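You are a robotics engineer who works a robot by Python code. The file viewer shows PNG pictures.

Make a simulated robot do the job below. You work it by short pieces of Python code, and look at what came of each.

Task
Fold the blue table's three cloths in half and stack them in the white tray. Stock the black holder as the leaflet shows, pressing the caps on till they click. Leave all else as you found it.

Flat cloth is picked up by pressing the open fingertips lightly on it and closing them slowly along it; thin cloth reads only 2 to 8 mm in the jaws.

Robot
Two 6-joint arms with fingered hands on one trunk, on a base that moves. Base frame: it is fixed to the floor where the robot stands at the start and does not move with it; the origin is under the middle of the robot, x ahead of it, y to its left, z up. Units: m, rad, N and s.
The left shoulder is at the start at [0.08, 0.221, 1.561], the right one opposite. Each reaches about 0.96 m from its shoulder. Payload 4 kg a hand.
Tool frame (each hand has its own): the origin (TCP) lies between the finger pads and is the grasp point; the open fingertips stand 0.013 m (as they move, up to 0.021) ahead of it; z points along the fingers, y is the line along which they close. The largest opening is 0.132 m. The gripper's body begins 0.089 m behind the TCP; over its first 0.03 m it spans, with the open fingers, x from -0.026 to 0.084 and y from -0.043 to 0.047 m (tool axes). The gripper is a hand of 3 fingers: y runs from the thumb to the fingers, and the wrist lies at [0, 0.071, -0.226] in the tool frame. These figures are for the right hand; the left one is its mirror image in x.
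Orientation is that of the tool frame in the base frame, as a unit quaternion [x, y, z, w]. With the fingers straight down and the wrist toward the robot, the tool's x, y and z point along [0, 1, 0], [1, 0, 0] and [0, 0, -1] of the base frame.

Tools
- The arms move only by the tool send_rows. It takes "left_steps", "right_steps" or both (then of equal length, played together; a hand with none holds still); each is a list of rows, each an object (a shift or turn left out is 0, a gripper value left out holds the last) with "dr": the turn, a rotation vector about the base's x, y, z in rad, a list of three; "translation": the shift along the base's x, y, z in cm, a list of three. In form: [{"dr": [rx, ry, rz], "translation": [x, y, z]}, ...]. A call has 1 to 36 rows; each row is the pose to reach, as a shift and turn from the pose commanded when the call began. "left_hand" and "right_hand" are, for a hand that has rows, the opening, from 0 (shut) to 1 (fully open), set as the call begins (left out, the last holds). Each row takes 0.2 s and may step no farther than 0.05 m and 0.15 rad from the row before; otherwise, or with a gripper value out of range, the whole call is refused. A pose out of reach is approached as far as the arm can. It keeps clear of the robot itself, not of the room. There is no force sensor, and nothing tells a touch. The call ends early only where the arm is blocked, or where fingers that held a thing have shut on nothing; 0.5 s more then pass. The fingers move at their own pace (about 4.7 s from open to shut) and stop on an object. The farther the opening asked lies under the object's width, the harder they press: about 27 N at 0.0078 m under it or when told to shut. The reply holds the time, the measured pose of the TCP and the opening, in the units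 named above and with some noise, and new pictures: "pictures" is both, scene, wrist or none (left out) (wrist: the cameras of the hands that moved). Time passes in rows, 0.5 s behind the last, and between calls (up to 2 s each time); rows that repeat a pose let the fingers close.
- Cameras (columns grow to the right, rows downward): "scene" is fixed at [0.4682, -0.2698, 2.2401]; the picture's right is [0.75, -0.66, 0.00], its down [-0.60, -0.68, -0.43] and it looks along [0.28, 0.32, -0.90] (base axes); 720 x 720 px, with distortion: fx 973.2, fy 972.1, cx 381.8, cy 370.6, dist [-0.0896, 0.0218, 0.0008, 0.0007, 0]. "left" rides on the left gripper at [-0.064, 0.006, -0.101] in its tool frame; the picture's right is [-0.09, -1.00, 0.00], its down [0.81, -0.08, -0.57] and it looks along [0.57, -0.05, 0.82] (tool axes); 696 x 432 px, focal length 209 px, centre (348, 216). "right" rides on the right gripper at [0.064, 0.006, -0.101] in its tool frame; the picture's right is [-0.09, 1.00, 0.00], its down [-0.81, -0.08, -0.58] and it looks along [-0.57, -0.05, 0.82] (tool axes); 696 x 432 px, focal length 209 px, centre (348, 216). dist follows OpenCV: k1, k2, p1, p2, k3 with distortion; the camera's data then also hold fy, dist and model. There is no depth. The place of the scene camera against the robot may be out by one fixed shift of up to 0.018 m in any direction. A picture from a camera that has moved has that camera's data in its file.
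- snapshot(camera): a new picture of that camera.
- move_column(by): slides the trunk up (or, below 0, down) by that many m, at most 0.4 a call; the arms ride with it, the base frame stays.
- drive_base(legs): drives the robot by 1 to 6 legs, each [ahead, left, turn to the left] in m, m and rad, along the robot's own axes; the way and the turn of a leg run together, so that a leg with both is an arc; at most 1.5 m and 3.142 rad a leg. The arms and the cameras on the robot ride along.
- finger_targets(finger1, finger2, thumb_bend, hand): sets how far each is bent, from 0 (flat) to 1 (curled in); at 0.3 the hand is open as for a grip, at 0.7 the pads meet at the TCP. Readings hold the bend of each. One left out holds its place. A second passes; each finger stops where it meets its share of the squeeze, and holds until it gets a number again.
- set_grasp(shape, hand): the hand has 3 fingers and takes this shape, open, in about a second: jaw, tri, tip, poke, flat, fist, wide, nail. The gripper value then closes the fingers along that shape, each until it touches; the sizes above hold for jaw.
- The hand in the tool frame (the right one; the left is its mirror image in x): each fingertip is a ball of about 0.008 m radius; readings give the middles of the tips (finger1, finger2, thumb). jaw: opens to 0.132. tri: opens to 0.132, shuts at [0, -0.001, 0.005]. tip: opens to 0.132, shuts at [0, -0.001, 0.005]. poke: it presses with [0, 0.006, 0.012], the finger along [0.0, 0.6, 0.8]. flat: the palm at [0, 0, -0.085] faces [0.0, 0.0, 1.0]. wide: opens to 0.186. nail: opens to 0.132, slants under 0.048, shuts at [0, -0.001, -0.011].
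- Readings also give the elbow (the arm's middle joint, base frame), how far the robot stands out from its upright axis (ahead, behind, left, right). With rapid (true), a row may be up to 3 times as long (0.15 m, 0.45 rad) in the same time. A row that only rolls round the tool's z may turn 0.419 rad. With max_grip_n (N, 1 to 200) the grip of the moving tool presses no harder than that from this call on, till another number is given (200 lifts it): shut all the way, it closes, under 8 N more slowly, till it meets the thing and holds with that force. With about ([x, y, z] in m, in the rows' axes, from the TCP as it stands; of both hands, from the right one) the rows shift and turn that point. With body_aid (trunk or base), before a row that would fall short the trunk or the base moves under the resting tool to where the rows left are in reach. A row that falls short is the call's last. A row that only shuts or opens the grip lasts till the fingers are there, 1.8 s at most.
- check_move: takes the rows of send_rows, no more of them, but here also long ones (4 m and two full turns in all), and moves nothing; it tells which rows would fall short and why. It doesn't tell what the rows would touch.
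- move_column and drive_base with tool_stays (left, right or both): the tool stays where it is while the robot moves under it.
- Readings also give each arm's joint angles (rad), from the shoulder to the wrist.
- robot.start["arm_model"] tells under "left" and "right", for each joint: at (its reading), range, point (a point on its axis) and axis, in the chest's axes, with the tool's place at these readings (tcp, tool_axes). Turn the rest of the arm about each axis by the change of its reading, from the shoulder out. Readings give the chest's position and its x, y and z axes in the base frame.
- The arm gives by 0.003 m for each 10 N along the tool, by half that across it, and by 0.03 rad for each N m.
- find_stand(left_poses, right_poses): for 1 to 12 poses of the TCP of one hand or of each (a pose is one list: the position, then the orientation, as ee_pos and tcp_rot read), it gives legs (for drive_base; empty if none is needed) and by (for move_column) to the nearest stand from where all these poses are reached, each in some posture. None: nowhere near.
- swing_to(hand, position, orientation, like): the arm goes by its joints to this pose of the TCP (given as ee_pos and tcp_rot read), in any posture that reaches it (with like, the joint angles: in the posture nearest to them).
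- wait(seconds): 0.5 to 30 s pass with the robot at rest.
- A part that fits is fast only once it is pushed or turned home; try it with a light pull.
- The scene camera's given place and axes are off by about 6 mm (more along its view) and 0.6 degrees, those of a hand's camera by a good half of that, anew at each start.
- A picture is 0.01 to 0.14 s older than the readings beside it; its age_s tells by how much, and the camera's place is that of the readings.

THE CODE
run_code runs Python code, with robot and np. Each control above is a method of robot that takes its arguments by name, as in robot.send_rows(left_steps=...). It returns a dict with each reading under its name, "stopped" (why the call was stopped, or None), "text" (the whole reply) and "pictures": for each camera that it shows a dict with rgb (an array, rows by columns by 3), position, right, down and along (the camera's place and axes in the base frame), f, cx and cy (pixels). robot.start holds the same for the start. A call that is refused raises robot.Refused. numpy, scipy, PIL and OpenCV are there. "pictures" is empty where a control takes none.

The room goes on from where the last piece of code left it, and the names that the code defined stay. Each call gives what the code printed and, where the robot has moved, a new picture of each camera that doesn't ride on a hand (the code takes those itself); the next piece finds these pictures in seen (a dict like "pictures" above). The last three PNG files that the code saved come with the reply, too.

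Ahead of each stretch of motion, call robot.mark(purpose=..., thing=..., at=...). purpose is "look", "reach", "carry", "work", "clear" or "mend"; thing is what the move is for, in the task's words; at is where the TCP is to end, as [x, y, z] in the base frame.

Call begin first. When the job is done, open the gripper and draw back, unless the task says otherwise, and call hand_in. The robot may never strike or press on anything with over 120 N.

Request:
begin()

```text
The code runs in /workdir/runs/start0.
clock: 0.0
left_ee_pos: [0.5958, 0.3285, 0.9433]
left_tcp_rot: [0.707, 0.707, -0.001, -0.001]
left_width: 0.132
left_shape: jaw
left_bend: [0.3, 0.3, 0.3]
left_fingertips: [[-0.0124, 0.0746, 0.0044], [0.0116, 0.0743, 0.0048], [0.0001, -0.076, 0.0039]]
left_joint angles: [0.182, 0.716, 0.0, 0.572, -0.127, -1.972, -0.19]
left_elbow: [0.35, 0.271, 1.303]
right_ee_pos: [0.5758, -0.2565, 0.9244]
right_tcp_rot: [0.707, 0.707, -0.001, -0.001]
right_width: 0.132
right_shape: jaw
right_bend: [0.3, 0.3, 0.3]
right_fingertips: [[0.0115, 0.0735, 0.0045], [-0.0124, 0.0736, 0.0052], [-0.0004, -0.0754, 0.0037]]
right_joint angles: [0.063, 0.593, 0.0, 0.735, -0.045, -2.021, -0.068]
right_elbow: [0.321, -0.236, 1.271]
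trunk travel left (down, up): [-0.814, 0.026]
robot x, y, heading: [-0.0021, -0.0031, -0.001]
stands out: [0.73, 0.29, 0.37, 0.3]
chest position: [0.0055, 0.0004, 1.561]
chest axes: [[1.0, 0.0, -0.0035], [0.0, 1.0, -0.0002], [0.0035, 0.0002, 1.0]]
at 0 s; pictures: scene
```

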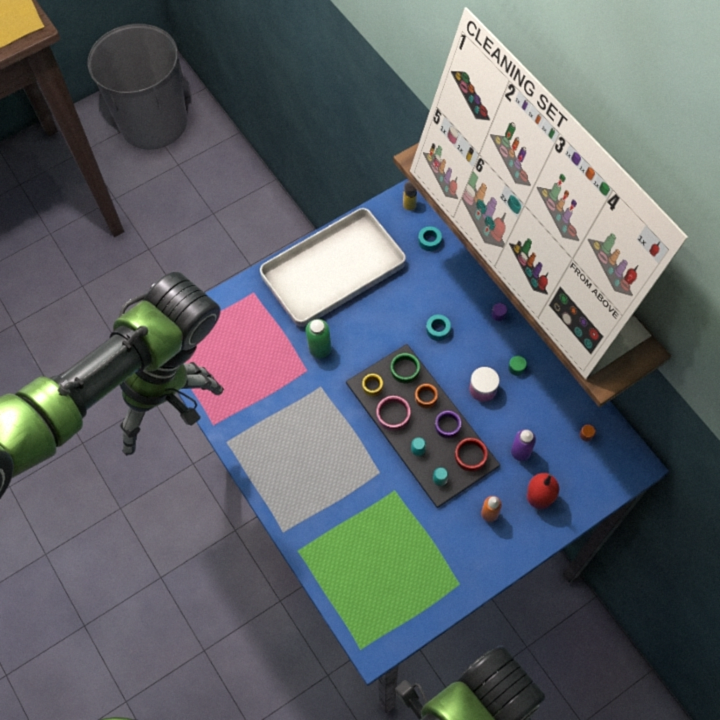

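```python
import numpy as np, cv2
from PIL import Image
print(robot.start.keys())
for k,v in robot.start.items():
    if k not in('pictures','text'): print(k,v)
print(robot.start['pictures'].keys())
s=robot.start['pictures']['scene']
print({k:v for k,v in s.items() if k!='rgb'})
im=Image.fromarray(s['rgb']); im.save('s0.png')
im.crop((400,0,700,390)).resize((1200,1560),Image.LANCZOS).save('leaf.png')
im.crop((290,170,620,540)).resize((1320,1480),Image.LANCZOS).save('tab.png')
```

```text
dict_keys(['stopped', 'text', 'clock', 'left_ee_pos', 'left_tcp_rot', 'left_width', 'left_shape', 'left_bend', 'left_fingertips', 'left_joint angles', 'left_elbow', 'right_ee_pos', 'right_tcp_rot', 'right_width', 'right_shape', 'right_bend', 'right_fingertips', 'right_joint angles', 'right_elbow', 'trunk travel left (down, up)', 'robot x, y, heading', 'stands out', 'chest position', 'chest axes', 'pictures', 'arm_model'])
stopped None
clock 0.0
left_ee_pos [0.5958, 0.3285, 0.9433]
left_tcp_rot [0.707, 0.707, -0.001, -0.001]
left_width 0.132
left_shape jaw
left_bend [0.3, 0.3, 0.3]
left_fingertips [[-0.0124, 0.0746, 0.0044], [0.0116, 0.0743, 0.0048], [0.0001, -0.076, 0.0039]]
left_joint angles [0.182, 0.716, 0.0, 0.572, -0.127, -1.972, -0.19]
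left_elbow [0.35, 0.271, 1.303]
right_ee_pos [0.5758, -0.2565, 0.9244]
right_tcp_rot [0.707, 0.707, -0.001, -0.001]
right_width 0.132
right_shape jaw
right_bend [0.3, 0.3, 0.3]
right_fingertips [[0.0115, 0.0735, 0.0045], [-0.0124, 0.0736, 0.0052], [-0.0004, -0.0754, 0.0037]]
right_joint angles [0.063, 0.593, 0.0, 0.735, -0.045, -2.021, -0.068]
right_elbow [0.321, -0.236, 1.271]
trunk travel left (down, up) [-0.814, 0.026]
robot x, y, heading [-0.0021, -0.0031, -0.001]
stands out [0.73, 0.29, 0.37, 0.3]
chest position [0.0055, 0.0004, 1.561]
chest axes [[1.0, 0.0, -0.0035], [0.0, 1.0, -0.0002], [0.0035, 0.0002, 1.0]]
arm_model {'left': {'at': [0.18239, 0.71611, 0.0, 0.57177, -0.12689, -1.97309, -0.19111], 'range': [[-1.8675, 1.8675], [-1.15192, 2.16421], [0.0, 0.0], [0.03491, 2.56563], [-2.86234, 2.86234], [-2.00713, 2.00713], [-3.00197, 3.00197]], 'point': [[0.0742, 0.2205, 0.1041], [0.0745, 0.2205, 0.0005], [0.1475, 0.2339, -0.0842], [0.3457, 0.2704, -0.2565], [0.4389, 0.2875, -0.3232], [0.6587, 0.328, -0.3874], [0.614, 0.3281, -0.4412]], 'axis': [[-0.0035, -0.0002, 1.0], [0.1813, -0.9834, 0.0004], [0.0, 0.0, 0.0], [0.1813, -0.9834, 0.0004], [-0.9453, -0.1742, 0.2758], [0.1455, -0.9819, -0.1213], [0.6387, -0.0004, 0.7694]], 'slides': [False, False, False, False, False, False, False], 'tcp': [0.5892, 0.3281, -0.6133], 'tool_axes': [[0.0006, 1.0, 0.0], [1.0, -0.0006, 0.0053], [0.0053, 0.0, -1.0]]}, 'right': {'at': [0.0637, 0.59324, 0.0, 0.73409, -0.04503, -2.02179, -0.06842], 'range': [[-1.8675, 1.8675], [-1.15192, 2.16421], [0.0, 0.0], [0.03491, 2.56563], [-2.86234, 2.86234], [-2.00713, 2.00713], [-3.00197, 3.00197]], 'point': [[0.0742, -0.2212, 0.104], [0.0745, -0.2212, 0.0004], [0.1376, -0.2251, -0.0927], [0.3162, -0.2364, -0.2885], [0.4133, -0.2426, -0.3514], [0.6387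, -0.257, -0.4066], [0.5941, -0.2569, -0.4605]], 'axis': [[0.0035, 0.0002, -1.0], [-0.0636, -0.998, -0.0004], [0.0, 0.0, 0.0], [-0.0636, -0.998, -0.0004], [0.9694, -0.0617, -0.2376], [-0.0529, -0.9977, 0.0433], [-0.6382, 0.0005, -0.7698]], 'slides': [False, False, False, False, False, False, False], 'tcp': [0.5694, -0.2569, -0.6326], 'tool_axes': [[0.0003, 1.0, 0.0004], [1.0, -0.0003, 0.0059], [0.0059, 0.0004, -1.0]]}}
dict_keys(['scene', 'right', 'left'])
{'position': array([ 0.4682, -0.2698,  2.2401]), 'right': array([ 0.7527, -0.6584,  0.    ]), 'down': array([-0.5955, -0.6808, -0.4265]), 'along': array([ 0.2808,  0.321 , -0.9045]), 'f': 973.2, 'cx': 381.8, 'cy': 370.6, 'fy': 972.1, 'dist': array([-0.0896,  0.0218,  0.0008,  0.0007,  0.    ]), 'model': 'radial', 'age_s': 0.033}
at 0 s; pictures: s0.png, leaf.png, tab.png
```

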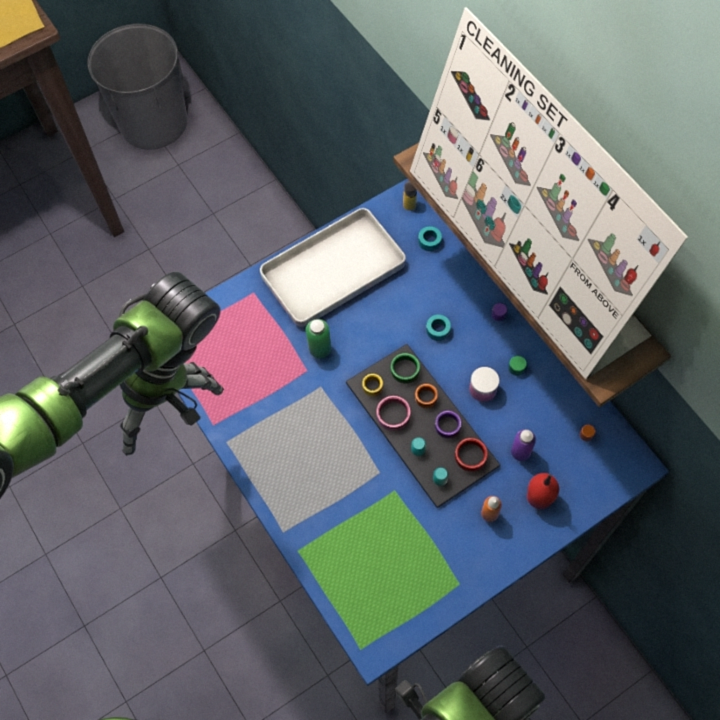

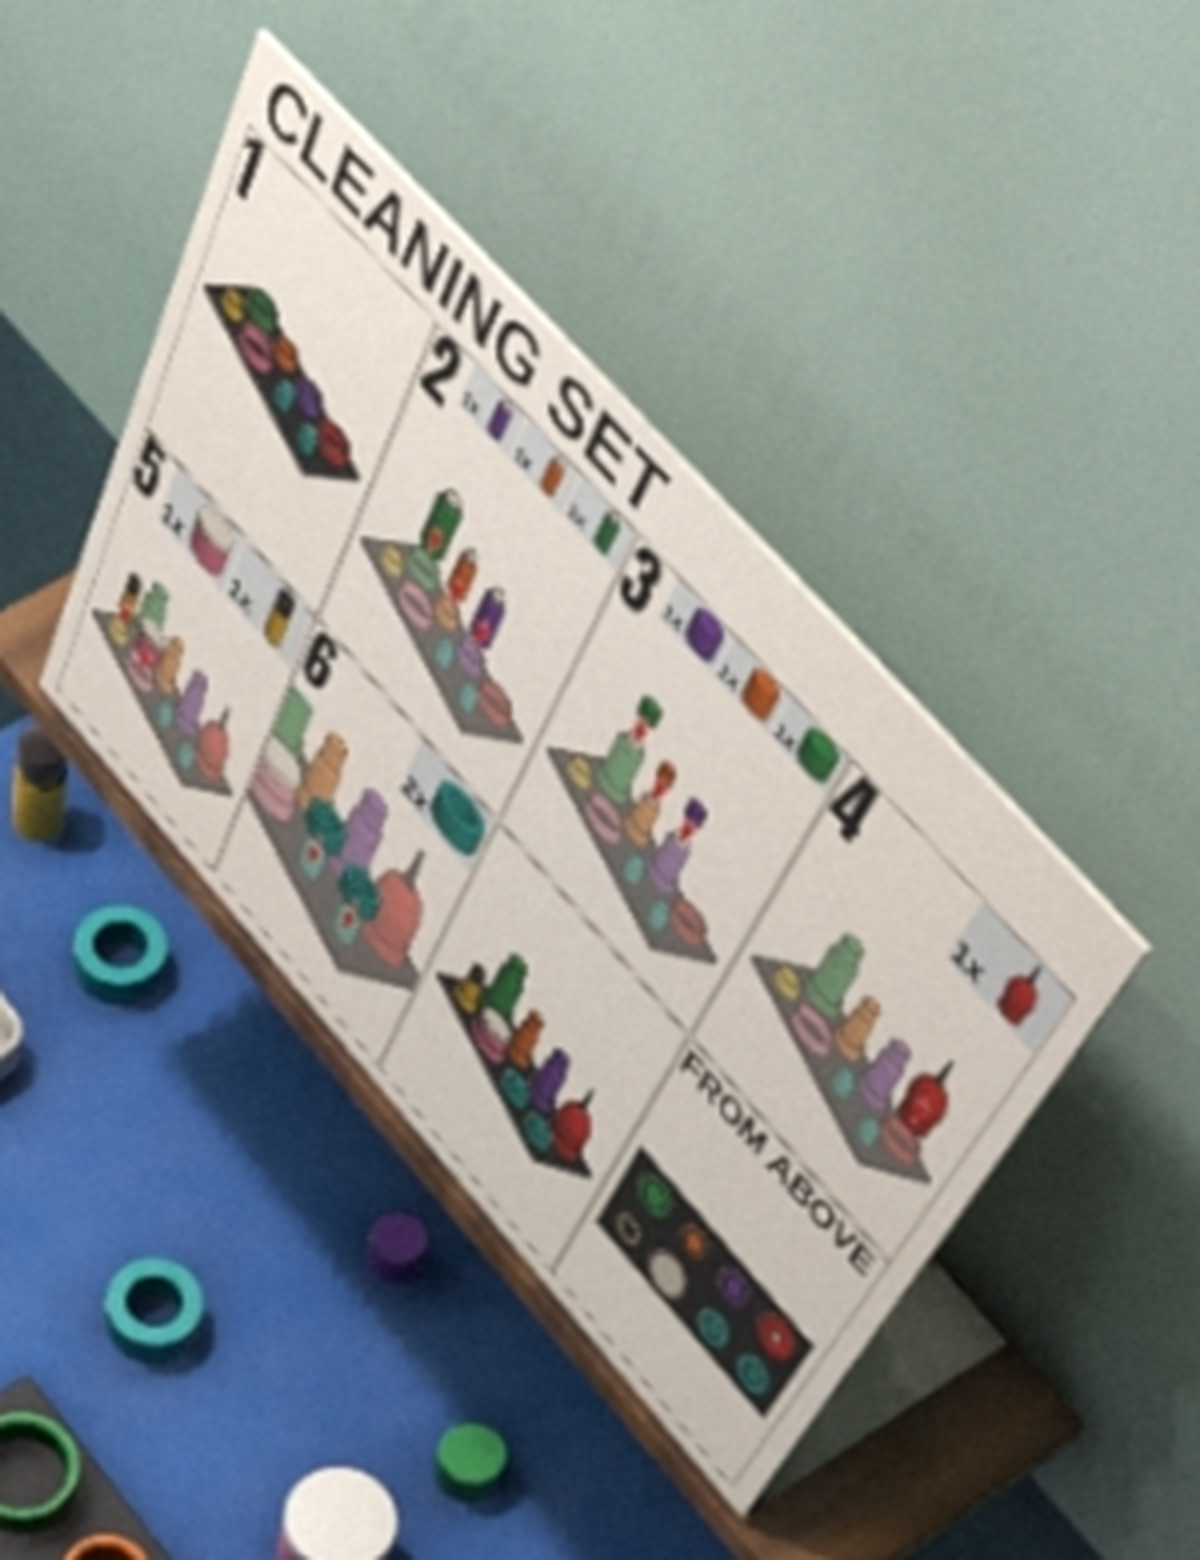

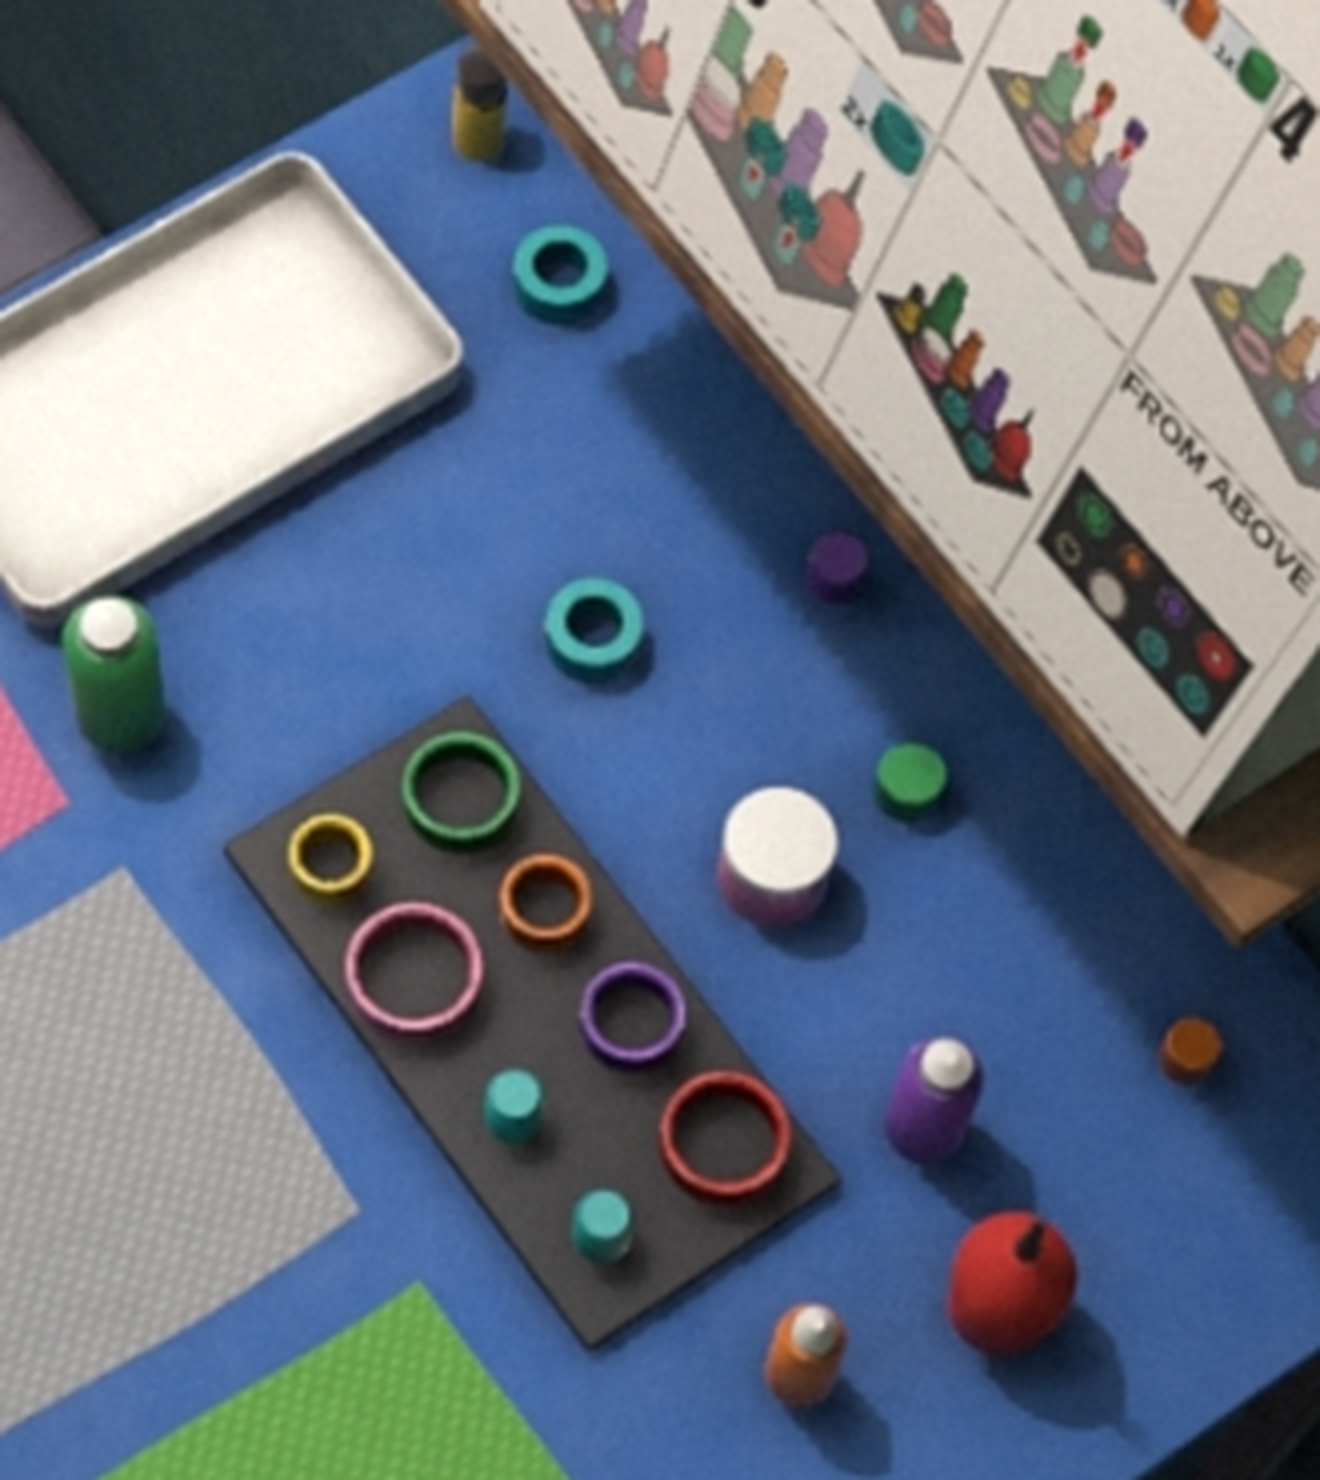

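```python
for c in('left','right'):
    p=robot.start['pictures'][c]
    print({k:v for k,v in p.items() if k!='rgb'})
    Image.fromarray(p['rgb']).resize((1392,864),Image.LANCZOS).save(c+'0.png')
# rectified leaflet, averaged over several snapshots
ims=[robot.snapshot(camera='scene') for i in range(8)]
print(ims[0].keys())
avg=np.mean([i['pictures']['scene']['rgb'].astype(float) for i in ims],0)
S0=avg.astype(np.uint8)
src=np.float32([[465.5,7],[687.5,236.5],[586.5,379],[410,171]])
H=cv2.getPerspectiveTransform(src,np.float32([[0,0],[1600,0],[1600,1000],[0,1000]]))
Image.fromarray(cv2.warpPerspective(S0,H,(1600,1000),flags=cv2.INTER_CUBIC)).save('leafr.png')
```

```text
{'position': array([0.6013, 0.2655, 1.0446]), 'right': array([-0.9957, -0.0917,  0.0021]), 'down': array([-0.0739,  0.8154,  0.5741]), 'along': array([-0.0544,  0.5715, -0.8188]), 'f': 208.7, 'cx': 348.0, 'cy': 216.0, 'age_s': 0.037}
{'position': array([ 0.58  , -0.1918,  1.0254]), 'right': array([ 0.9956, -0.0936, -0.0014]), 'down': array([-0.0757, -0.8139,  0.5761]), 'along': array([-0.055 , -0.5734, -0.8174]), 'f': 208.7, 'cx': 348.0, 'cy': 216.0, 'age_s': 0.042}
dict_keys(['stopped', 'text', 'taken', 'pictures'])
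at 0 s; pictures: left0.png, right0.png, leafr.png
```

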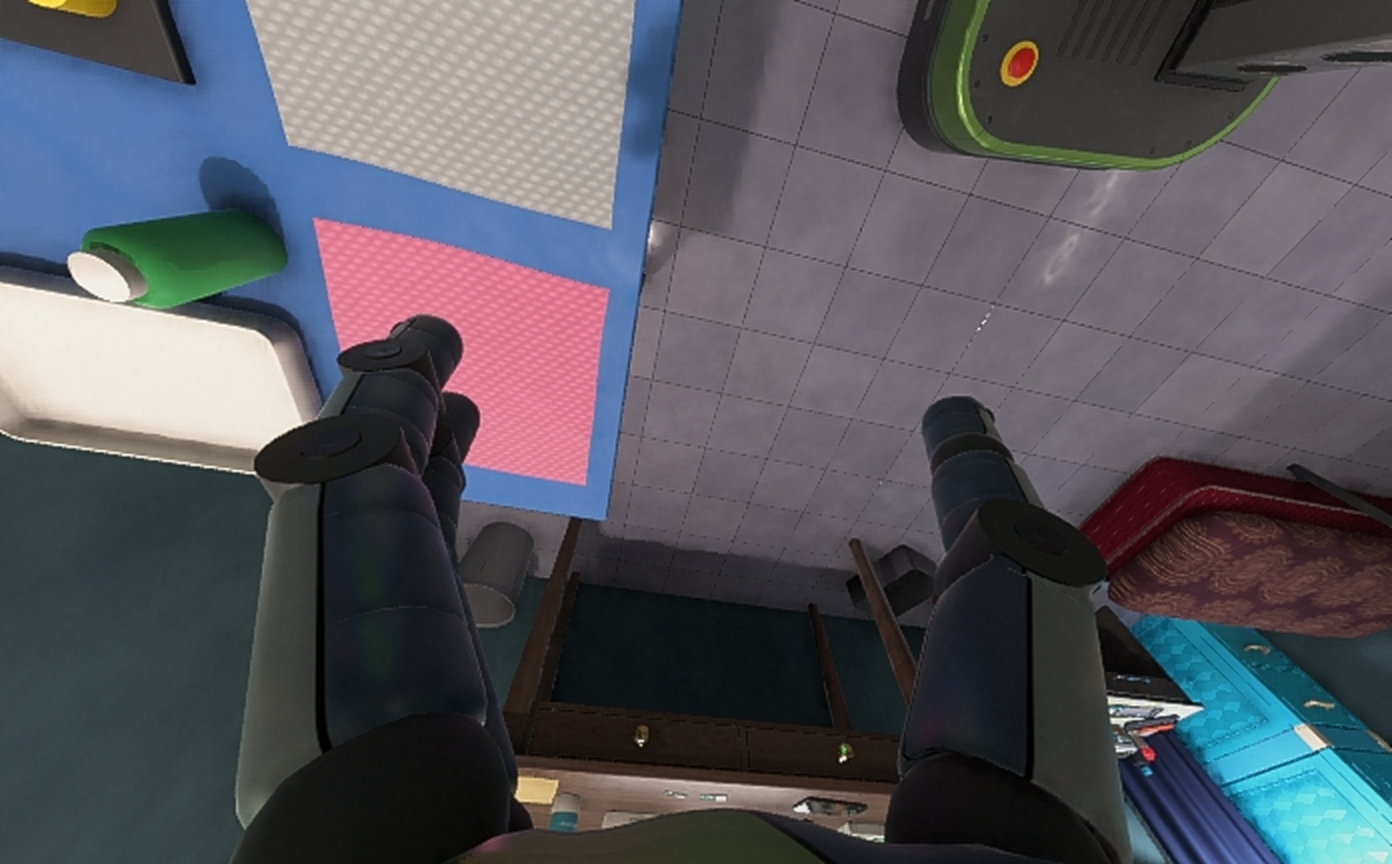

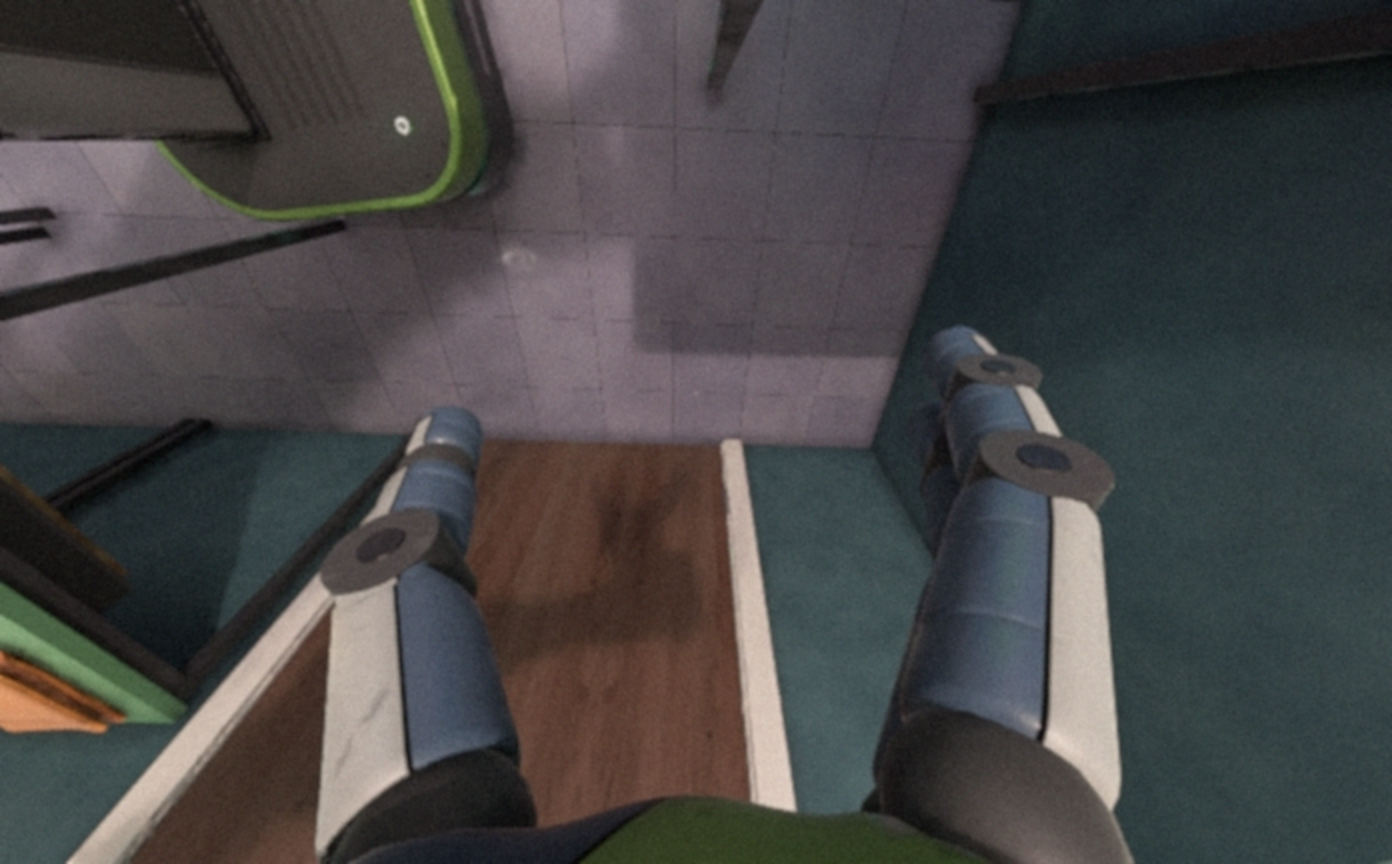

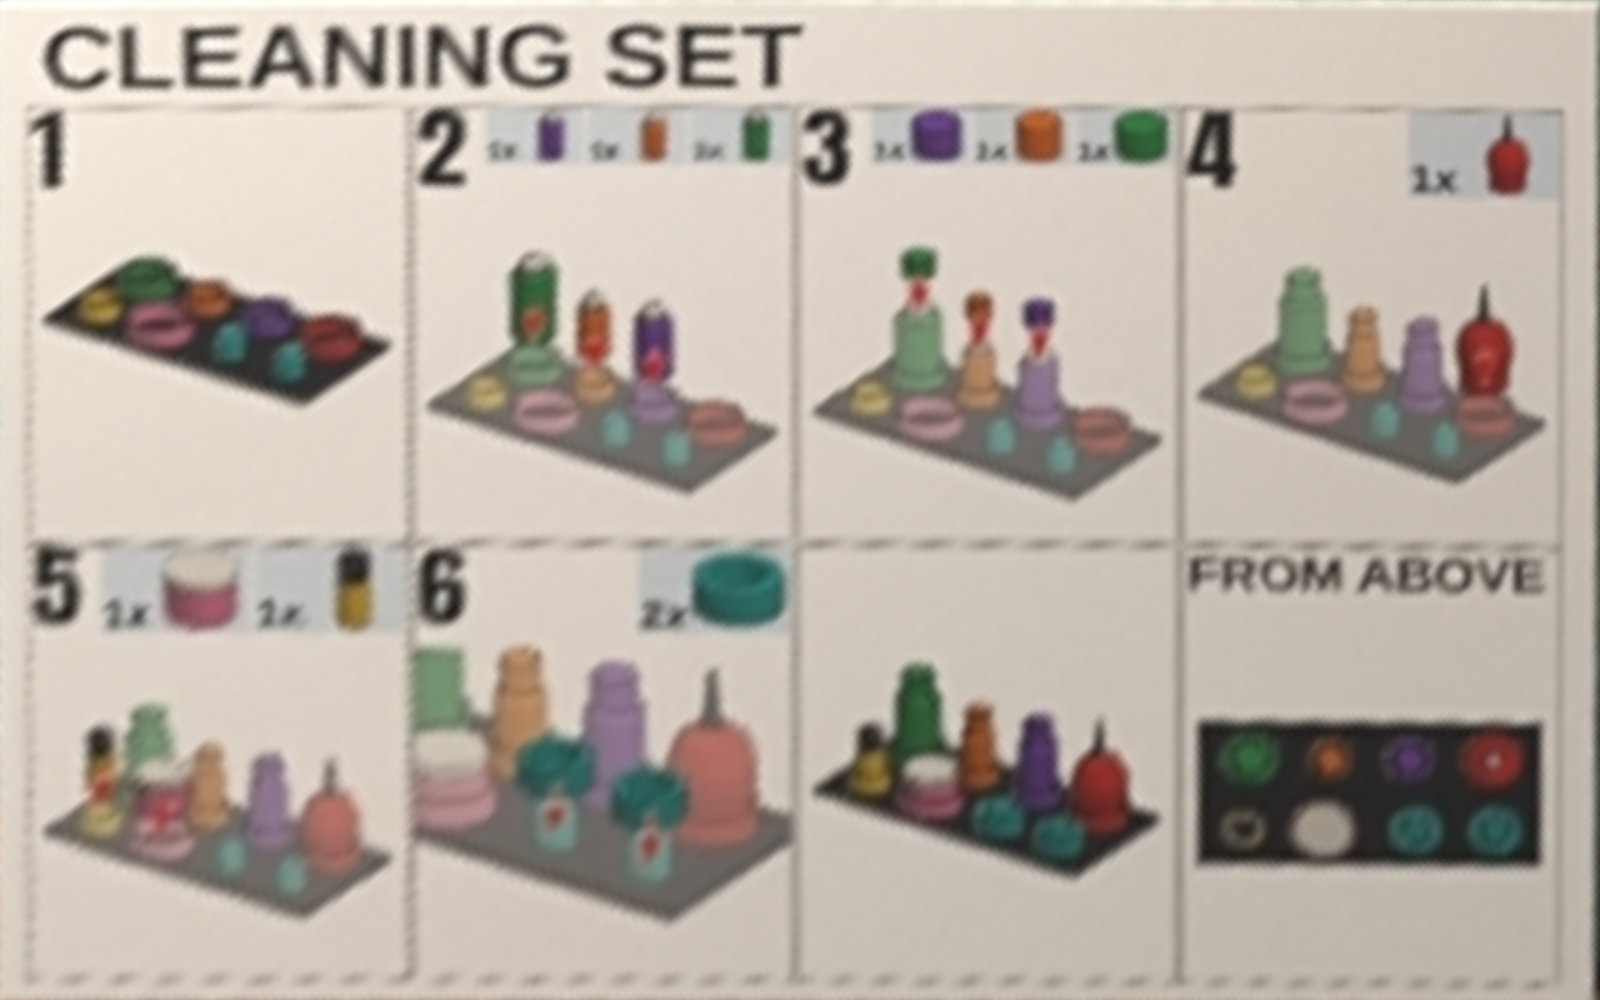

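```python
from scipy.spatial.transform import Rotation as Rot
def ray(p,u,v):
    if 'dist' in p and p.get('dist') is not None:
        K=np.array([[p['f'],0,p['cx']],[0,p.get('fy',p['f']),p['cy']],[0,0,1]])
        x,y=cv2.undistortPoints(np.array([[[u,v]]],float),K,np.array(p['dist']))[0,0]
    else: x,y=(u-p['cx'])/p['f'],(v-p['cy'])/p['f']
    d=np.array(p['along'])+x*np.array(p['right'])+y*np.array(p['down'])
    return np.array(p['position']),d/np.linalg.norm(d)
def onz(p,u,v,z):
    o,d=ray(p,u,v); return o+d*(z-o[2])/d[2]
def proj(p,X):
    X=np.atleast_2d(X)-p['position']
    R=np.array([p['right'],p['down'],p['along']])
    c=X@R.T
    x,y=c[:,0]/c[:,2],c[:,1]/c[:,2]
    if p.get('dist') is not None:
        k1,k2,p1,p2,k3=p['dist']; r2=x*x+y*y; g=1+k1*r2+k2*r2*r2+k3*r2**3
        x,y=x*g+2*p1*x*y+p2*(r2+2*x*x),y*g+p1*(r2+2*y*y)+2*p2*x*y
    return np.stack([p['cx']+p['f']*x,p['cy']+p.get('fy',p['f'])*y],1)
def tri(rays):
    A=np.zeros((3,3));b=np.zeros(3)
    for o,d in rays:
        M=np.eye(3)-np.outer(d,d);A+=M;b+=M@o
    X=np.linalg.solve(A,b)
    return X,[float(np.linalg.norm(np.cross(X-o,d))) for o,d in rays]
SC=dict(robot.start['pictures']['scene']); SC['rgb']=S0
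L0=robot.start['pictures']['left']
np.set_printoptions(precision=4,suppress=True,linewidth=160)
for n,a,b in [('gray FL',(320.5,387),(289,146)),('gray NL',(227,441),(612,229)),('pink FR',(306.5,370.5),(314,219)),('pink NR',(213,424),(608,290)),('holder',(346,382),(194,84)),('gbottle top',(317,325.5),(101,277))]:
    print(n,tri([ray(SC,*a),ray(L0,b[0]/2-.25,b[1]/2-.25)]))
def ortho(p,z,x0=.55,x1=1.35,y0=-.2,y1=.75,res=1500,grid=True):
    xs=np.arange(x1,x0,-1/res);ys=np.arange(y1,y0,-1/res)
    X,Y=np.meshgrid(xs,ys,indexing='ij')
    uv=proj(p,np.stack([X.ravel(),Y.ravel(),np.full(X.size,z)],1)).reshape(X.shape+(2,)).astype(np.float32)
    o=cv2.remap(np.ascontiguousarray(p['rgb']),uv[...,0],uv[...,1],cv2.INTER_CUBIC)
    if grid:
        for x in np.arange(np.ceil(x0*20)/20,x1,.05):
            r=int((x1-x)*res); cv2.line(o,(0,r),(14,r),(255,255,0),1); cv2.putText(o,'%.2f'%x,(16,r+4),0,.45,(255,255,0),1)
            for y in np.arange(np.ceil(y0*20)/20,y1,.05):
                cv2.drawMarker(o,(int((y1-y)*res),r),(255,255,0),0,5,1)
        for y in np.arange(np.ceil(y0*20)/20,y1,.05):
            c=int((y1-y)*res); cv2.line(o,(c,0),(c,14),(255,255,0),1); cv2.putText(o,'%.2f'%y,(c-16,28),0,.45,(255,255,0),1)
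    return o
```

```text
gray FL (array([0.8264, 0.2927, 0.7668]), [0.004877349804551512, 0.004877349804551508])
gray NL (array([0.6456, 0.3091, 0.8001]), [0.003516393081913581, 0.003516393081913994])
pink FR (array([0.8285, 0.3304, 0.7666]), [0.005751827912950622, 0.005751827912950532])
pink NR (array([0.6427, 0.3328, 0.8314]), [0.003430845147381749, 0.0034308451473819036])
holder (array([0.8633, 0.2705, 0.7674]), [0.006053949570307689, 0.006053949570307547])
gbottle top (array([0.8746, 0.3491, 0.8443]), [0.0060913180034095765, 0.006091318003409727])
at 0 s; pictures: none, as the robot has not moved
```

```python
prs=[((320.5,387),(289,146)),((227,441),(612,229)),((306.5,370.5),(314,219)),((213,424),(608,290))]
for z in (.74,.75,.76,.77,.78):
    A=np.array([onz(SC,*a,z) for a,b in prs]);B=np.array([onz(L0,b[0]/2-.25,b[1]/2-.25,z) for a,b in prs])
    print(z,np.linalg.norm(A[0]-A[1]),np.linalg.norm(B[0]-B[1]),np.linalg.norm(A[2]-A[3]),np.linalg.norm(B[2]-B[3]),(B-A)[:,:2].ravel())
Image.fromarray(ortho(SC,.76)).save('o.png')
```

```text
0.74 0.18098624253904239 0.1940498143566876 0.18193448206725152 0.19241679639052486 [ 0.0085 -0.0168 -0.0045 -0.0153  0.0088 -0.0166 -0.0015 -0.0144]
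0.75 0.17977974802174995 0.1876791704185165 0.18072166637451603 0.18609976433568154 [ 0.0029 -0.0138 -0.0049 -0.013   0.0032 -0.0146 -0.002  -0.0132]
0.76 0.17857325350445757 0.1813085264803456 0.17950885068178055 0.17978273228083835 [-0.0026 -0.0108 -0.0053 -0.0107 -0.0024 -0.0126 -0.0025 -0.012 ]
0.77 0.17736675898716495 0.1749378825421746 0.17829603498904517 0.17346570022599514 [-0.0081 -0.0078 -0.0058 -0.0085 -0.0079 -0.0107 -0.0031 -0.0108]
0.78 0.17616026446987254 0.16856723860400358 0.17708321929630957 0.16714866817115184 [-0.0136 -0.0048 -0.0062 -0.0062 -0.0135 -0.0087 -0.0036 -0.0096]
at 0 s; pictures: o.png
```

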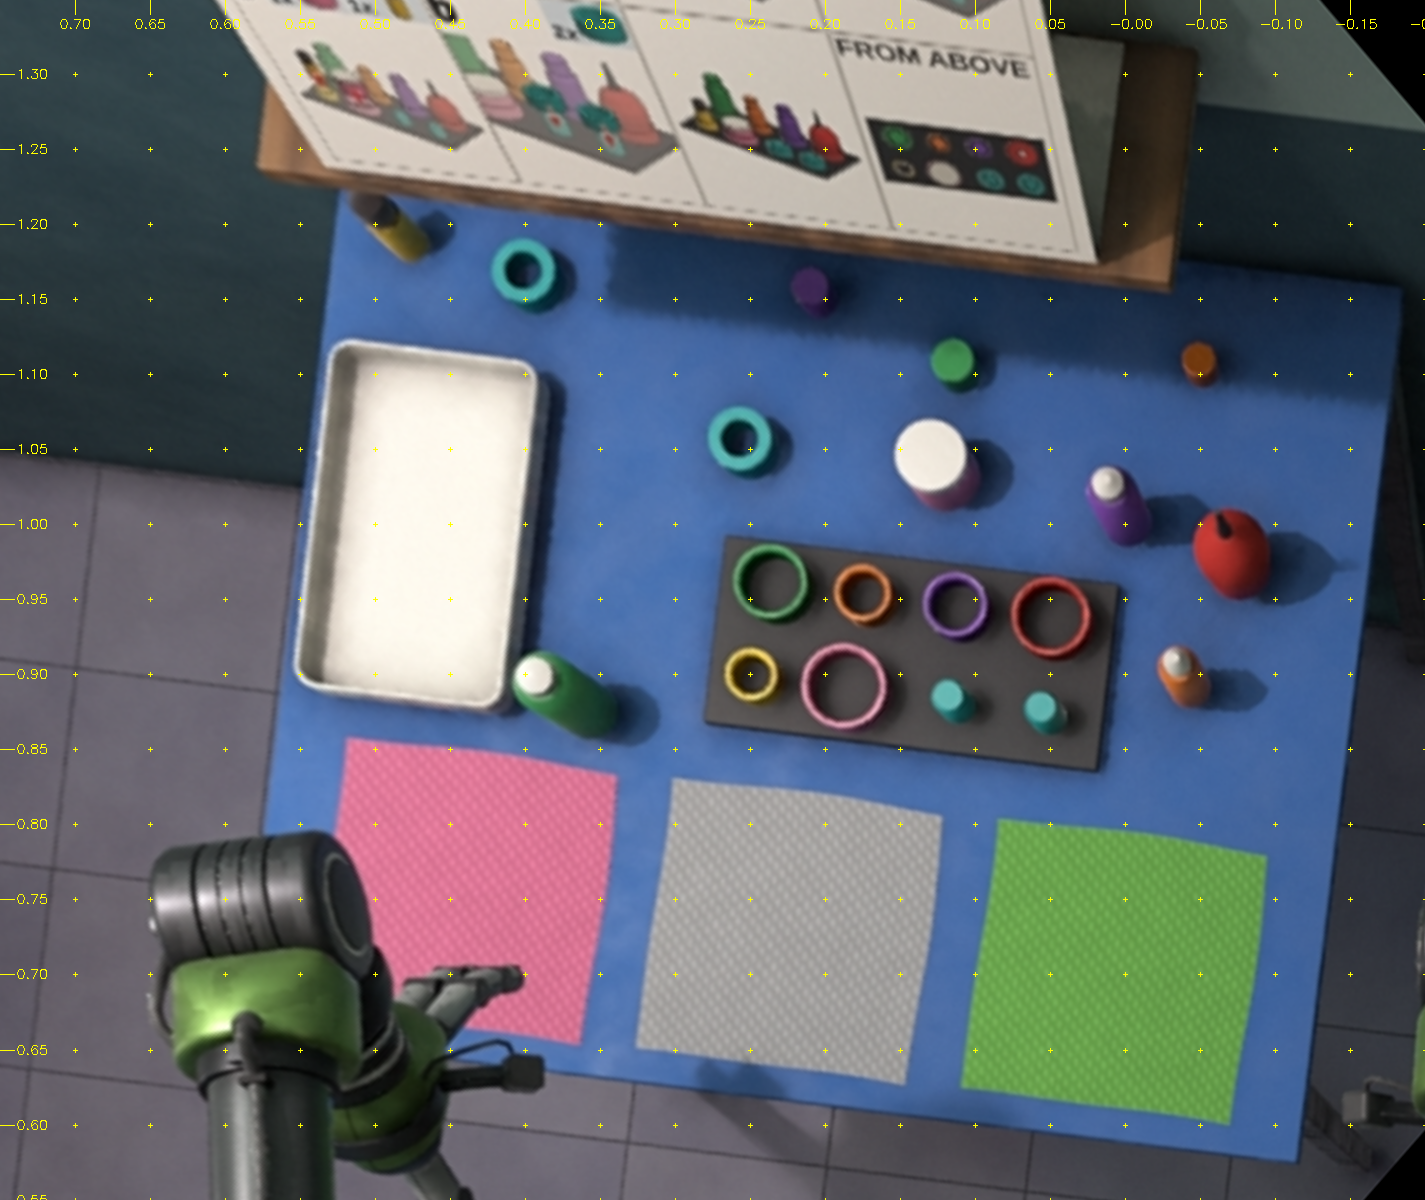

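```python
from scipy.optimize import least_squares
AM=robot.start['arm_model']
def fk(hand,q,chest=(0,0,0),head=0.,full=False):
    m=AM[hand];R=np.eye(3);t=np.zeros(3);pts=[]
    for i in range(7):
        a=np.array(m['axis'][i]);p=np.array(m['point'][i])
        pts.append(R@p+t)
        if i==2: continue
        Ri=Rot.from_rotvec(a/np.linalg.norm(a)*(q[i]-m['at'][i])).as_matrix()
        t=t+R@(p-Ri@p);R=R@Ri
    P=R@np.array(m['tcp'])+t;O=R@np.array(m['tool_axes']).T
    Rb=Rot.from_euler('z',head).as_matrix()@np.array([[1,0,.0035],[0,1,0],[-.0035,0,1]])
    c=np.array(chest)
    if full: return Rb@P+c,Rb@O,np.array(pts)@Rb.T+c
    return Rb@P+c,Rb@O
idx=[0,1,3,4,5,6]
def ik(hand,P,O,chest,head,q0=None):
    m=AM[hand];rg=np.array(m['range'])[idx]
    q0=np.array(m['at'] if q0 is None else q0,float)
    def f(x):
        q=np.zeros(7);q[idx]=x;p,o=fk(hand,q,chest,head)
        return np.r_[p-P,.2*Rot.from_matrix(o@O.T).as_rotvec()]
    r=least_squares(f,np.clip(q0[idx],rg[:,0]+1e-3,rg[:,1]-1e-3),bounds=(rg[:,0],rg[:,1]),max_nfev=60)
    q=np.zeros(7);q[idx]=r.x
    return q,np.linalg.norm(r.fun),np.min(np.minimum(r.x-rg[:,0],rg[:,1]-r.x))
R0=np.array([[0,1,0],[1,0,0],[0,0,-1.]]).T
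TH=-0.103
def ori(yaw=0,pitch=0,roll=0,th=None):
    # yaw about the vertical (table frame), then lean: pitch>0 points the fingers away from the robot, roll>0 points them to the left
    th=TH if th is None else th
    return (Rot.from_euler('z',th)*Rot.from_euler('x',np.radians(roll))*Rot.from_euler('y',-np.radians(pitch))*Rot.from_euler('z',np.radians(yaw))).as_matrix()@R0
print(fk('left',robot.start['left_joint angles'],robot.start['chest position']))
print(ori(0,30,0,0))
tests=[('left',(.76,.51,.78),(-90,0)),('left',(.76,.51,.78),(90,0)),('left',(.74,.37,.78),(-90,0)),('left',(.68,.47,.78),(0,0)),('left',(.68,.47,.96),(0,0)),('left',(.92,.48,.78),(0,0)),('left',(1.07,.46,.96),(0,30)),('left',(.72,.15,.78),(-90,0)),('left',(.70,-.07,.78),(-90,0)),('left',(.63,.06,.78),(0,0)),
('left',(1.185,.475,.81),(-90,40)),('left',(1.15,.2,.78),(-90,40)),('left',(1.10,.11,.78),(-90,25)),('right',(1.10,-.05,.78),(90,30)),('right',(.95,.11,.85),(0,0)),('right',(.95,.11,.85),(90,0)),('left',(.96,.23,.86),(0,0)),('left',(.96,.23,.86),(-90,0)),('right',(1.03,.12,.79),(0,0)),('right',(1.03,.12,.79),(90,0)),('right',(1.0,0,.82),(0,0))]
for chest in [(.25,.2,1.4),(.33,.2,1.45),(.33,.2,1.35),(.4,.2,1.35)]:
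    print(chest)
    for h,P,o in tests:
        q0=np.array(AM[h]['at']);
        if o[0]: q0[6]+=np.radians(o[0])*(1 if h=='left' else -1)
        q,e,mg=ik(h,np.array(P),ori(*o),chest,TH,q0)
        print('  ',h,P,o,'err %.3f marg %.2f'%(e,mg),q[idx].round(2))
```

```text
0.003 , -1.    ]]))
[[ 0.     0.866  0.5  ]
 [ 1.     0.     0.   ]
 [ 0.     0.5   -0.866]]
(0.25, 0.2, 1.4)
   left (0.76, 0.51, 0.78) (-90, 0) err 0.000 marg 0.51 [ 0.17  0.07  1.55 -0.69 -1.49 -1.73]
   left (0.76, 0.51, 0.78) (90, 0) err 0.000 marg 0.12 [ 0.48  0.2   1.38  0.64 -1.88  1.19]
   left (0.74, 0.37, 0.78) (-90, 0) err 0.000 marg 0.29 [-0.18  0.05  1.56 -0.69 -1.72 -1.46]
   left (0.68, 0.47, 0.78) (0, 0) err 0.100 marg 0.00 [ 0.22  0.82  0.03 -0.15 -1.92 -0.2 ]
   left (0.68, 0.47, 0.96) (0, 0) err 0.202 marg 0.00 [ 0.28  0.99  0.03 -0.19 -2.01 -0.41]
   left (0.92, 0.48, 0.78) (0, 0) err 0.024 marg 0.18 [ 0.2   0.91  0.21 -0.13 -1.72 -0.18]
   left (1.07, 0.46, 0.96) (0, 30) err 0.000 marg 0.24 [ 0.18  0.97  0.62 -0.03 -1.77 -0.19]
   left (0.72, 0.15, 0.78) (-90, 0) err 0.000 marg 0.08 [-0.63  0.32  1.21 -0.59 -1.93 -1.04]
   left (0.7, -0.07, 0.78) (-90, 0) err 0.027 marg 0.18 [-0.91  0.91  0.21 -0.41 -1.6  -0.58]
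   left (0.63, 0.06, 0.78) (0, 0) err 0.009 marg 0.00 [-0.69  0.34  1.17  0.48 -2.01  0.8 ]
   left (1.185, 0.475, 0.81) (-90, 40) err 0.078 marg 0.18 [ 0.14  0.9   0.21 -1.19 -0.59 -0.59]
   left (1.15, 0.2, 0.78) (-90, 40) err 0.100 marg 0.18 [-0.24  0.87  0.21 -1.12 -0.78 -0.41]
   left (1.1, 0.11, 0.78) (-90, 25) err 0.106 marg 0.18 [-0.37  0.91  0.21 -0.9  -0.93 -0.59]
   right (1.1, -0.05, 0.78) (90, 30) err 0.080 marg 0.18 [-0.15  0.89  0.21 -1.02 -0.82 -0.62]
   right (0.95, 0.11, 0.85) (0, 0) err 0.051 marg 0.18 [-0.28  1.04  0.21  0.19 -1.73  0.27]
   right (0.95, 0.11, 0.85) (90, 0) err 0.027 marg 0.18 [-0.41  1.02  0.21 -0.63 -1.46 -1.01]
   left (0.96, 0.23, 0.86) (0, 0) err 0.036 marg 0.18 [-0.17  1.04  0.21  0.11 -1.81  0.16]
   left (0.96, 0.23, 0.86) (-90, 0) err 0.005 marg 0.18 [-0.29  1.02  0.21 -0.67 -1.47 -1.13]
   right (1.03, 0.12, 0.79) (0, 0) err 0.120 marg 0.18 [-0.28  0.98  0.21  0.18 -1.46  0.23]
   right (1.03, 0.12, 0.79) (90, 0) err 0.096 marg 0.18 [-0.38  0.96  0.21 -0.66 -1.19 -0.92]
   right (1.0, 0, 0.82) (0, 0) err 0.084 marg 0.18 [-0.13  1.01  0.21  0.08 -1.61  0.12]
(0.33, 0.2, 1.45)
   left (0.76, 0.51, 0.78) (-90, 0) err 0.000 marg 0.62 [ 0.19 -0.13  1.61 -0.7  -1.38 -1.66]
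   left (0.76, 0.51, 0.78) (90, 0) err 0.000 marg 0.16 [ 0.56  0.01  1.46  0.6  -1.84  1.06]
   left (0.74, 0.37, 0.78) (-90, 0) err 0.000 marg 0.35 [-0.25 -0.13  1.61 -0.68 -1.66 -1.32]
   left (0.68, 0.47, 0.78) (0, 0) err 0.028 marg 0.00 [ 0.28 -0.2   1.65 -0.19 -2.01 -0.32]
   left (0.68, 0.47, 0.96) (0, 0) err 0.215 marg 0.00 [ 0.31  0.84  0.03 -0.2  -2.01 -0.41]
   left (0.92, 0.48, 0.78) (0, 0) err 0.000 marg 0.26 [ 0.21  0.77  0.29 -0.14 -1.75 -0.19]
   left (1.07, 0.46, 0.96) (0, 30) err 0.000 marg 0.09 [ 0.19  0.63  1.12 -0.04 -1.92 -0.2 ]
   left (0.72, 0.15, 0.78) (-90, 0) err 0.000 marg 0.09 [-0.76  0.18  1.26 -0.52 -1.92 -0.87]
   left (0.7, -0.07, 0.78) (-90, 0) err 0.024 marg 0.18 [-1.02  0.83  0.21 -0.34 -1.57 -0.46]
   left (0.63, 0.06, 0.78) (0, 0) err 0.000 marg 0.10 [-0.82  0.22  1.21  0.52 -1.9   0.87]
   left (1.185, 0.475, 0.81) (-90, 40) err 0.043 marg 0.18 [ 0.13  0.8   0.21 -1.26 -0.6  -0.5 ]
   left (1.15, 0.2, 0.78) (-90, 40) err 0.072 marg 0.18 [-0.29  0.78  0.21 -1.15 -0.83 -0.31]
   left (1.1, 0.11, 0.78) (-90, 25) err 0.080 marg 0.18 [-0.43  0.83  0.21 -0.9  -0.98 -0.51]
   right (1.1, -0.05, 0.78) (90, 30) err 0.049 marg 0.18 [-0.17  0.79  0.21 -1.05 -0.84 -0.55]
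   right (0.95, 0.11, 0.85) (0, 0) err 0.020 marg 0.18 [-0.3   0.94  0.21  0.2  -1.75  0.28]
   right (0.95, 0.11, 0.85) (90, 0) err 0.000 marg 0.37 [-0.45  0.83  0.4  -0.62 -1.58 -1.02]
   left (0.96, 0.23, 0.86) (0, 0) err 0.006 marg 0.18 [-0.2   0.95  0.21  0.13 -1.82  0.19]
   left (0.96, 0.23, 0.86) (-90, 0) err 0.000 marg 0.32 [-0.34  0.62  0.82 -0.65 -1.69 -1.22]
   right (1.03, 0.12, 0.79) (0, 0) err 0.089 marg 0.18 [-0.3   0.9   0.21  0.19 -1.47  0.24]
   right (1.03, 0.12, 0.79) (90, 0) err 0.067 marg 0.18 [-0.41  0.87  0.21 -0.65 -1.23 -0.88]
   right (1.0, 0, 0.82) (0, 0) err 0.052 marg 0.18 [-0.13  0.92  0.21  0.09 -1.63  0.12]
(0.33, 0.2, 1.35)
   left (0.76, 0.51, 0.78) (-90, 0) err 0.000 marg 0.40 [ 0.19 -0.14  1.92 -0.68 -1.61 -1.84]
   left (0.76, 0.51, 0.78) (90, 0) err 0.014 marg 0.00 [ 0.55 -0.04  1.8   0.66 -2.01  1.26]
   left (0.74, 0.37, 0.78) (-90, 0) err 0.000 marg 0.12 [-0.25 -0.15  1.92 -0.71 -1.89 -1.51]
   left (0.68, 0.47, 0.78) (0, 0) err 0.163 marg 0.00 [ 0.27  0.78  0.03 -0.18 -2.01 -0.27]
   left (0.68, 0.47, 0.96) (0, 0) err 0.286 marg 0.00 [ 0.4   0.95  0.03 -0.25 -2.01 -0.72]
   left (0.92, 0.48, 0.78) (0, 0) err 0.037 marg 0.00 [ 0.21  0.88  0.31 -0.15 -2.01 -0.22]
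   left (1.07, 0.46, 0.96) (0, 30) err 0.035 marg 0.00 [ 0.2   0.62  1.34 -0.03 -2.01 -0.22]
   left (0.72, 0.15, 0.78) (-90, 0) err 0.034 marg 0.00 [-0.74  0.08  1.65 -0.58 -2.01 -1.06]
   left (0.7, -0.07, 0.78) (-90, 0) err 0.000 marg 0.01 [-1.02  0.74  0.66 -0.38 -2.   -0.6 ]
   left (0.63, 0.06, 0.78) (0, 0) err 0.032 marg 0.00 [-0.84  0.12  1.6   0.58 -2.01  1.06]
   left (1.185, 0.475, 0.81) (-90, 40) err 0.000 marg 0.54 [ 0.12  0.75  0.57 -0.93 -0.81 -0.93]
   left (1.15, 0.2, 0.78) (-90, 40) err 0.020 marg 0.18 [-0.32  0.9   0.21 -1.08 -0.99 -0.43]
   left (1.1, 0.11, 0.78) (-90, 25) err 0.036 marg 0.18 [-0.45  0.95  0.21 -0.85 -1.17 -0.63]
   right (1.1, -0.05, 0.78) (90, 30) err 0.000 marg 0.18 [-0.2   0.92  0.21 -0.96 -1.04 -0.7 ]
   right (0.95, 0.11, 0.85) (0, 0) err 0.009 marg 0.00 [-0.3   1.05  0.26  0.21 -2.01  0.32]
   right (0.95, 0.11, 0.85) (90, 0) err 0.000 marg 0.09 [-0.45  0.69  0.96 -0.66 -1.92 -1.27]
   left (0.96, 0.23, 0.86) (0, 0) err 0.021 marg 0.00 [-0.2   1.16  0.03  0.14 -1.96  0.2 ]
   left (0.96, 0.23, 0.86) (-90, 0) err 0.000 marg 0.07 [-0.34  0.59  1.17 -0.7  -1.93 -1.43]
   right (1.03, 0.12, 0.79) (0, 0) err 0.055 marg 0.18 [-0.3   1.03  0.21  0.19 -1.7   0.27]
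   right (1.03, 0.12, 0.79) (90, 0) err 0.031 marg 0.18 [-0.42  1.01  0.21 -0.63 -1.44 -0.99]
   right (1.0, 0, 0.82) (0, 0) err 0.021 marg 0.13 [-0.13  1.05  0.21  0.09 -1.87  0.13]
(0.4, 0.2, 1.35)
   left (0.76, 0.51, 0.78) (-90, 0) err 0.000 marg 0.44 [ 0.21 -0.33  2.08 -0.68 -1.57 -1.84]
   left (0.76, 0.51, 0.78) (90, 0) err 0.024 marg 0.00 [ 0.63 -0.23  1.98  0.61 -2.01  1.17]
   left (0.74, 0.37, 0.78) (-90, 0) err 0.000 marg 0.08 [-0.34 -0.32  2.07 -0.7  -1.93 -1.42]
   left (0.68, 0.47, 0.78) (0, 0) err 0.195 marg 0.00 [ 0.32  0.68  0.03 -0.21 -2.01 -0.31]
   left (0.68, 0.47, 0.96) (0, 0) err 0.322 marg 0.00 [ 0.52  0.85  0.03 -0.31 -2.01 -0.91]
   left (0.92, 0.48, 0.78) (0, 0) err 0.074 marg 0.00 [ 0.22  0.96  0.03 -0.15 -1.96 -0.21]
   left (1.07, 0.46, 0.96) (0, 30) err 0.057 marg 0.00 [ 0.21  0.36  1.73 -0.03 -2.01 -0.24]
   left (0.72, 0.15, 0.78) (-90, 0) err 0.049 marg 0.00 [-0.85 -0.09  1.82 -0.51 -2.01 -0.93]
   left (0.7, -0.07, 0.78) (-90, 0) err 0.022 marg 0.00 [-1.12  0.77  0.56 -0.31 -2.01 -0.49]
   left (0.63, 0.06, 0.78) (0, 0) err 0.019 marg 0.00 [-0.97  0.04  1.71  0.64 -2.01  1.2 ]
   left (1.185, 0.475, 0.81) (-90, 40) err 0.000 marg 1.05 [ 0.12  0.44  1.1  -0.79 -0.96 -1.15]
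   left (1.15, 0.2, 0.78) (-90, 40) err 0.000 marg 0.73 [-0.39  0.6   0.77 -0.97 -1.23 -0.64]
   left (1.1, 0.11, 0.78) (-90, 25) err 0.000 marg 0.35 [-0.52  0.85  0.38 -0.82 -1.38 -0.66]
   right (1.1, -0.05, 0.78) (90, 30) err 0.000 marg 0.72 [-0.21  0.48  1.02 -0.83 -1.28 -1.01]
   right (0.95, 0.11, 0.85) (0, 0) err 0.047 marg 0.00 [-0.33  1.12  0.03  0.22 -2.    0.33]
   right (0.95, 0.11, 0.85) (90, 0) err 0.013 marg 0.00 [-0.49  0.46  1.34 -0.69 -2.01 -1.35]
   left (0.96, 0.23, 0.86) (0, 0) err 0.063 marg 0.00 [-0.24  1.11  0.03  0.17 -2.01  0.26]
   left (0.96, 0.23, 0.86) (-90, 0) err 0.011 marg 0.00 [-0.4   0.39  1.48 -0.73 -2.01 -1.47]
   right (1.03, 0.12, 0.79) (0, 0) err 0.015 marg 0.18 [-0.32  1.    0.21  0.21 -1.82  0.3 ]
   right (1.03, 0.12, 0.79) (90, 0) err 0.000 marg 0.30 [-0.46  0.8   0.58 -0.62 -1.71 -1.09]
   right (1.0, 0, 0.82) (0, 0) err 0.020 marg 0.00 [-0.14  1.    0.24  0.1  -2.01  0.14]
at 0 s; pictures: none, as the robot has not moved
```

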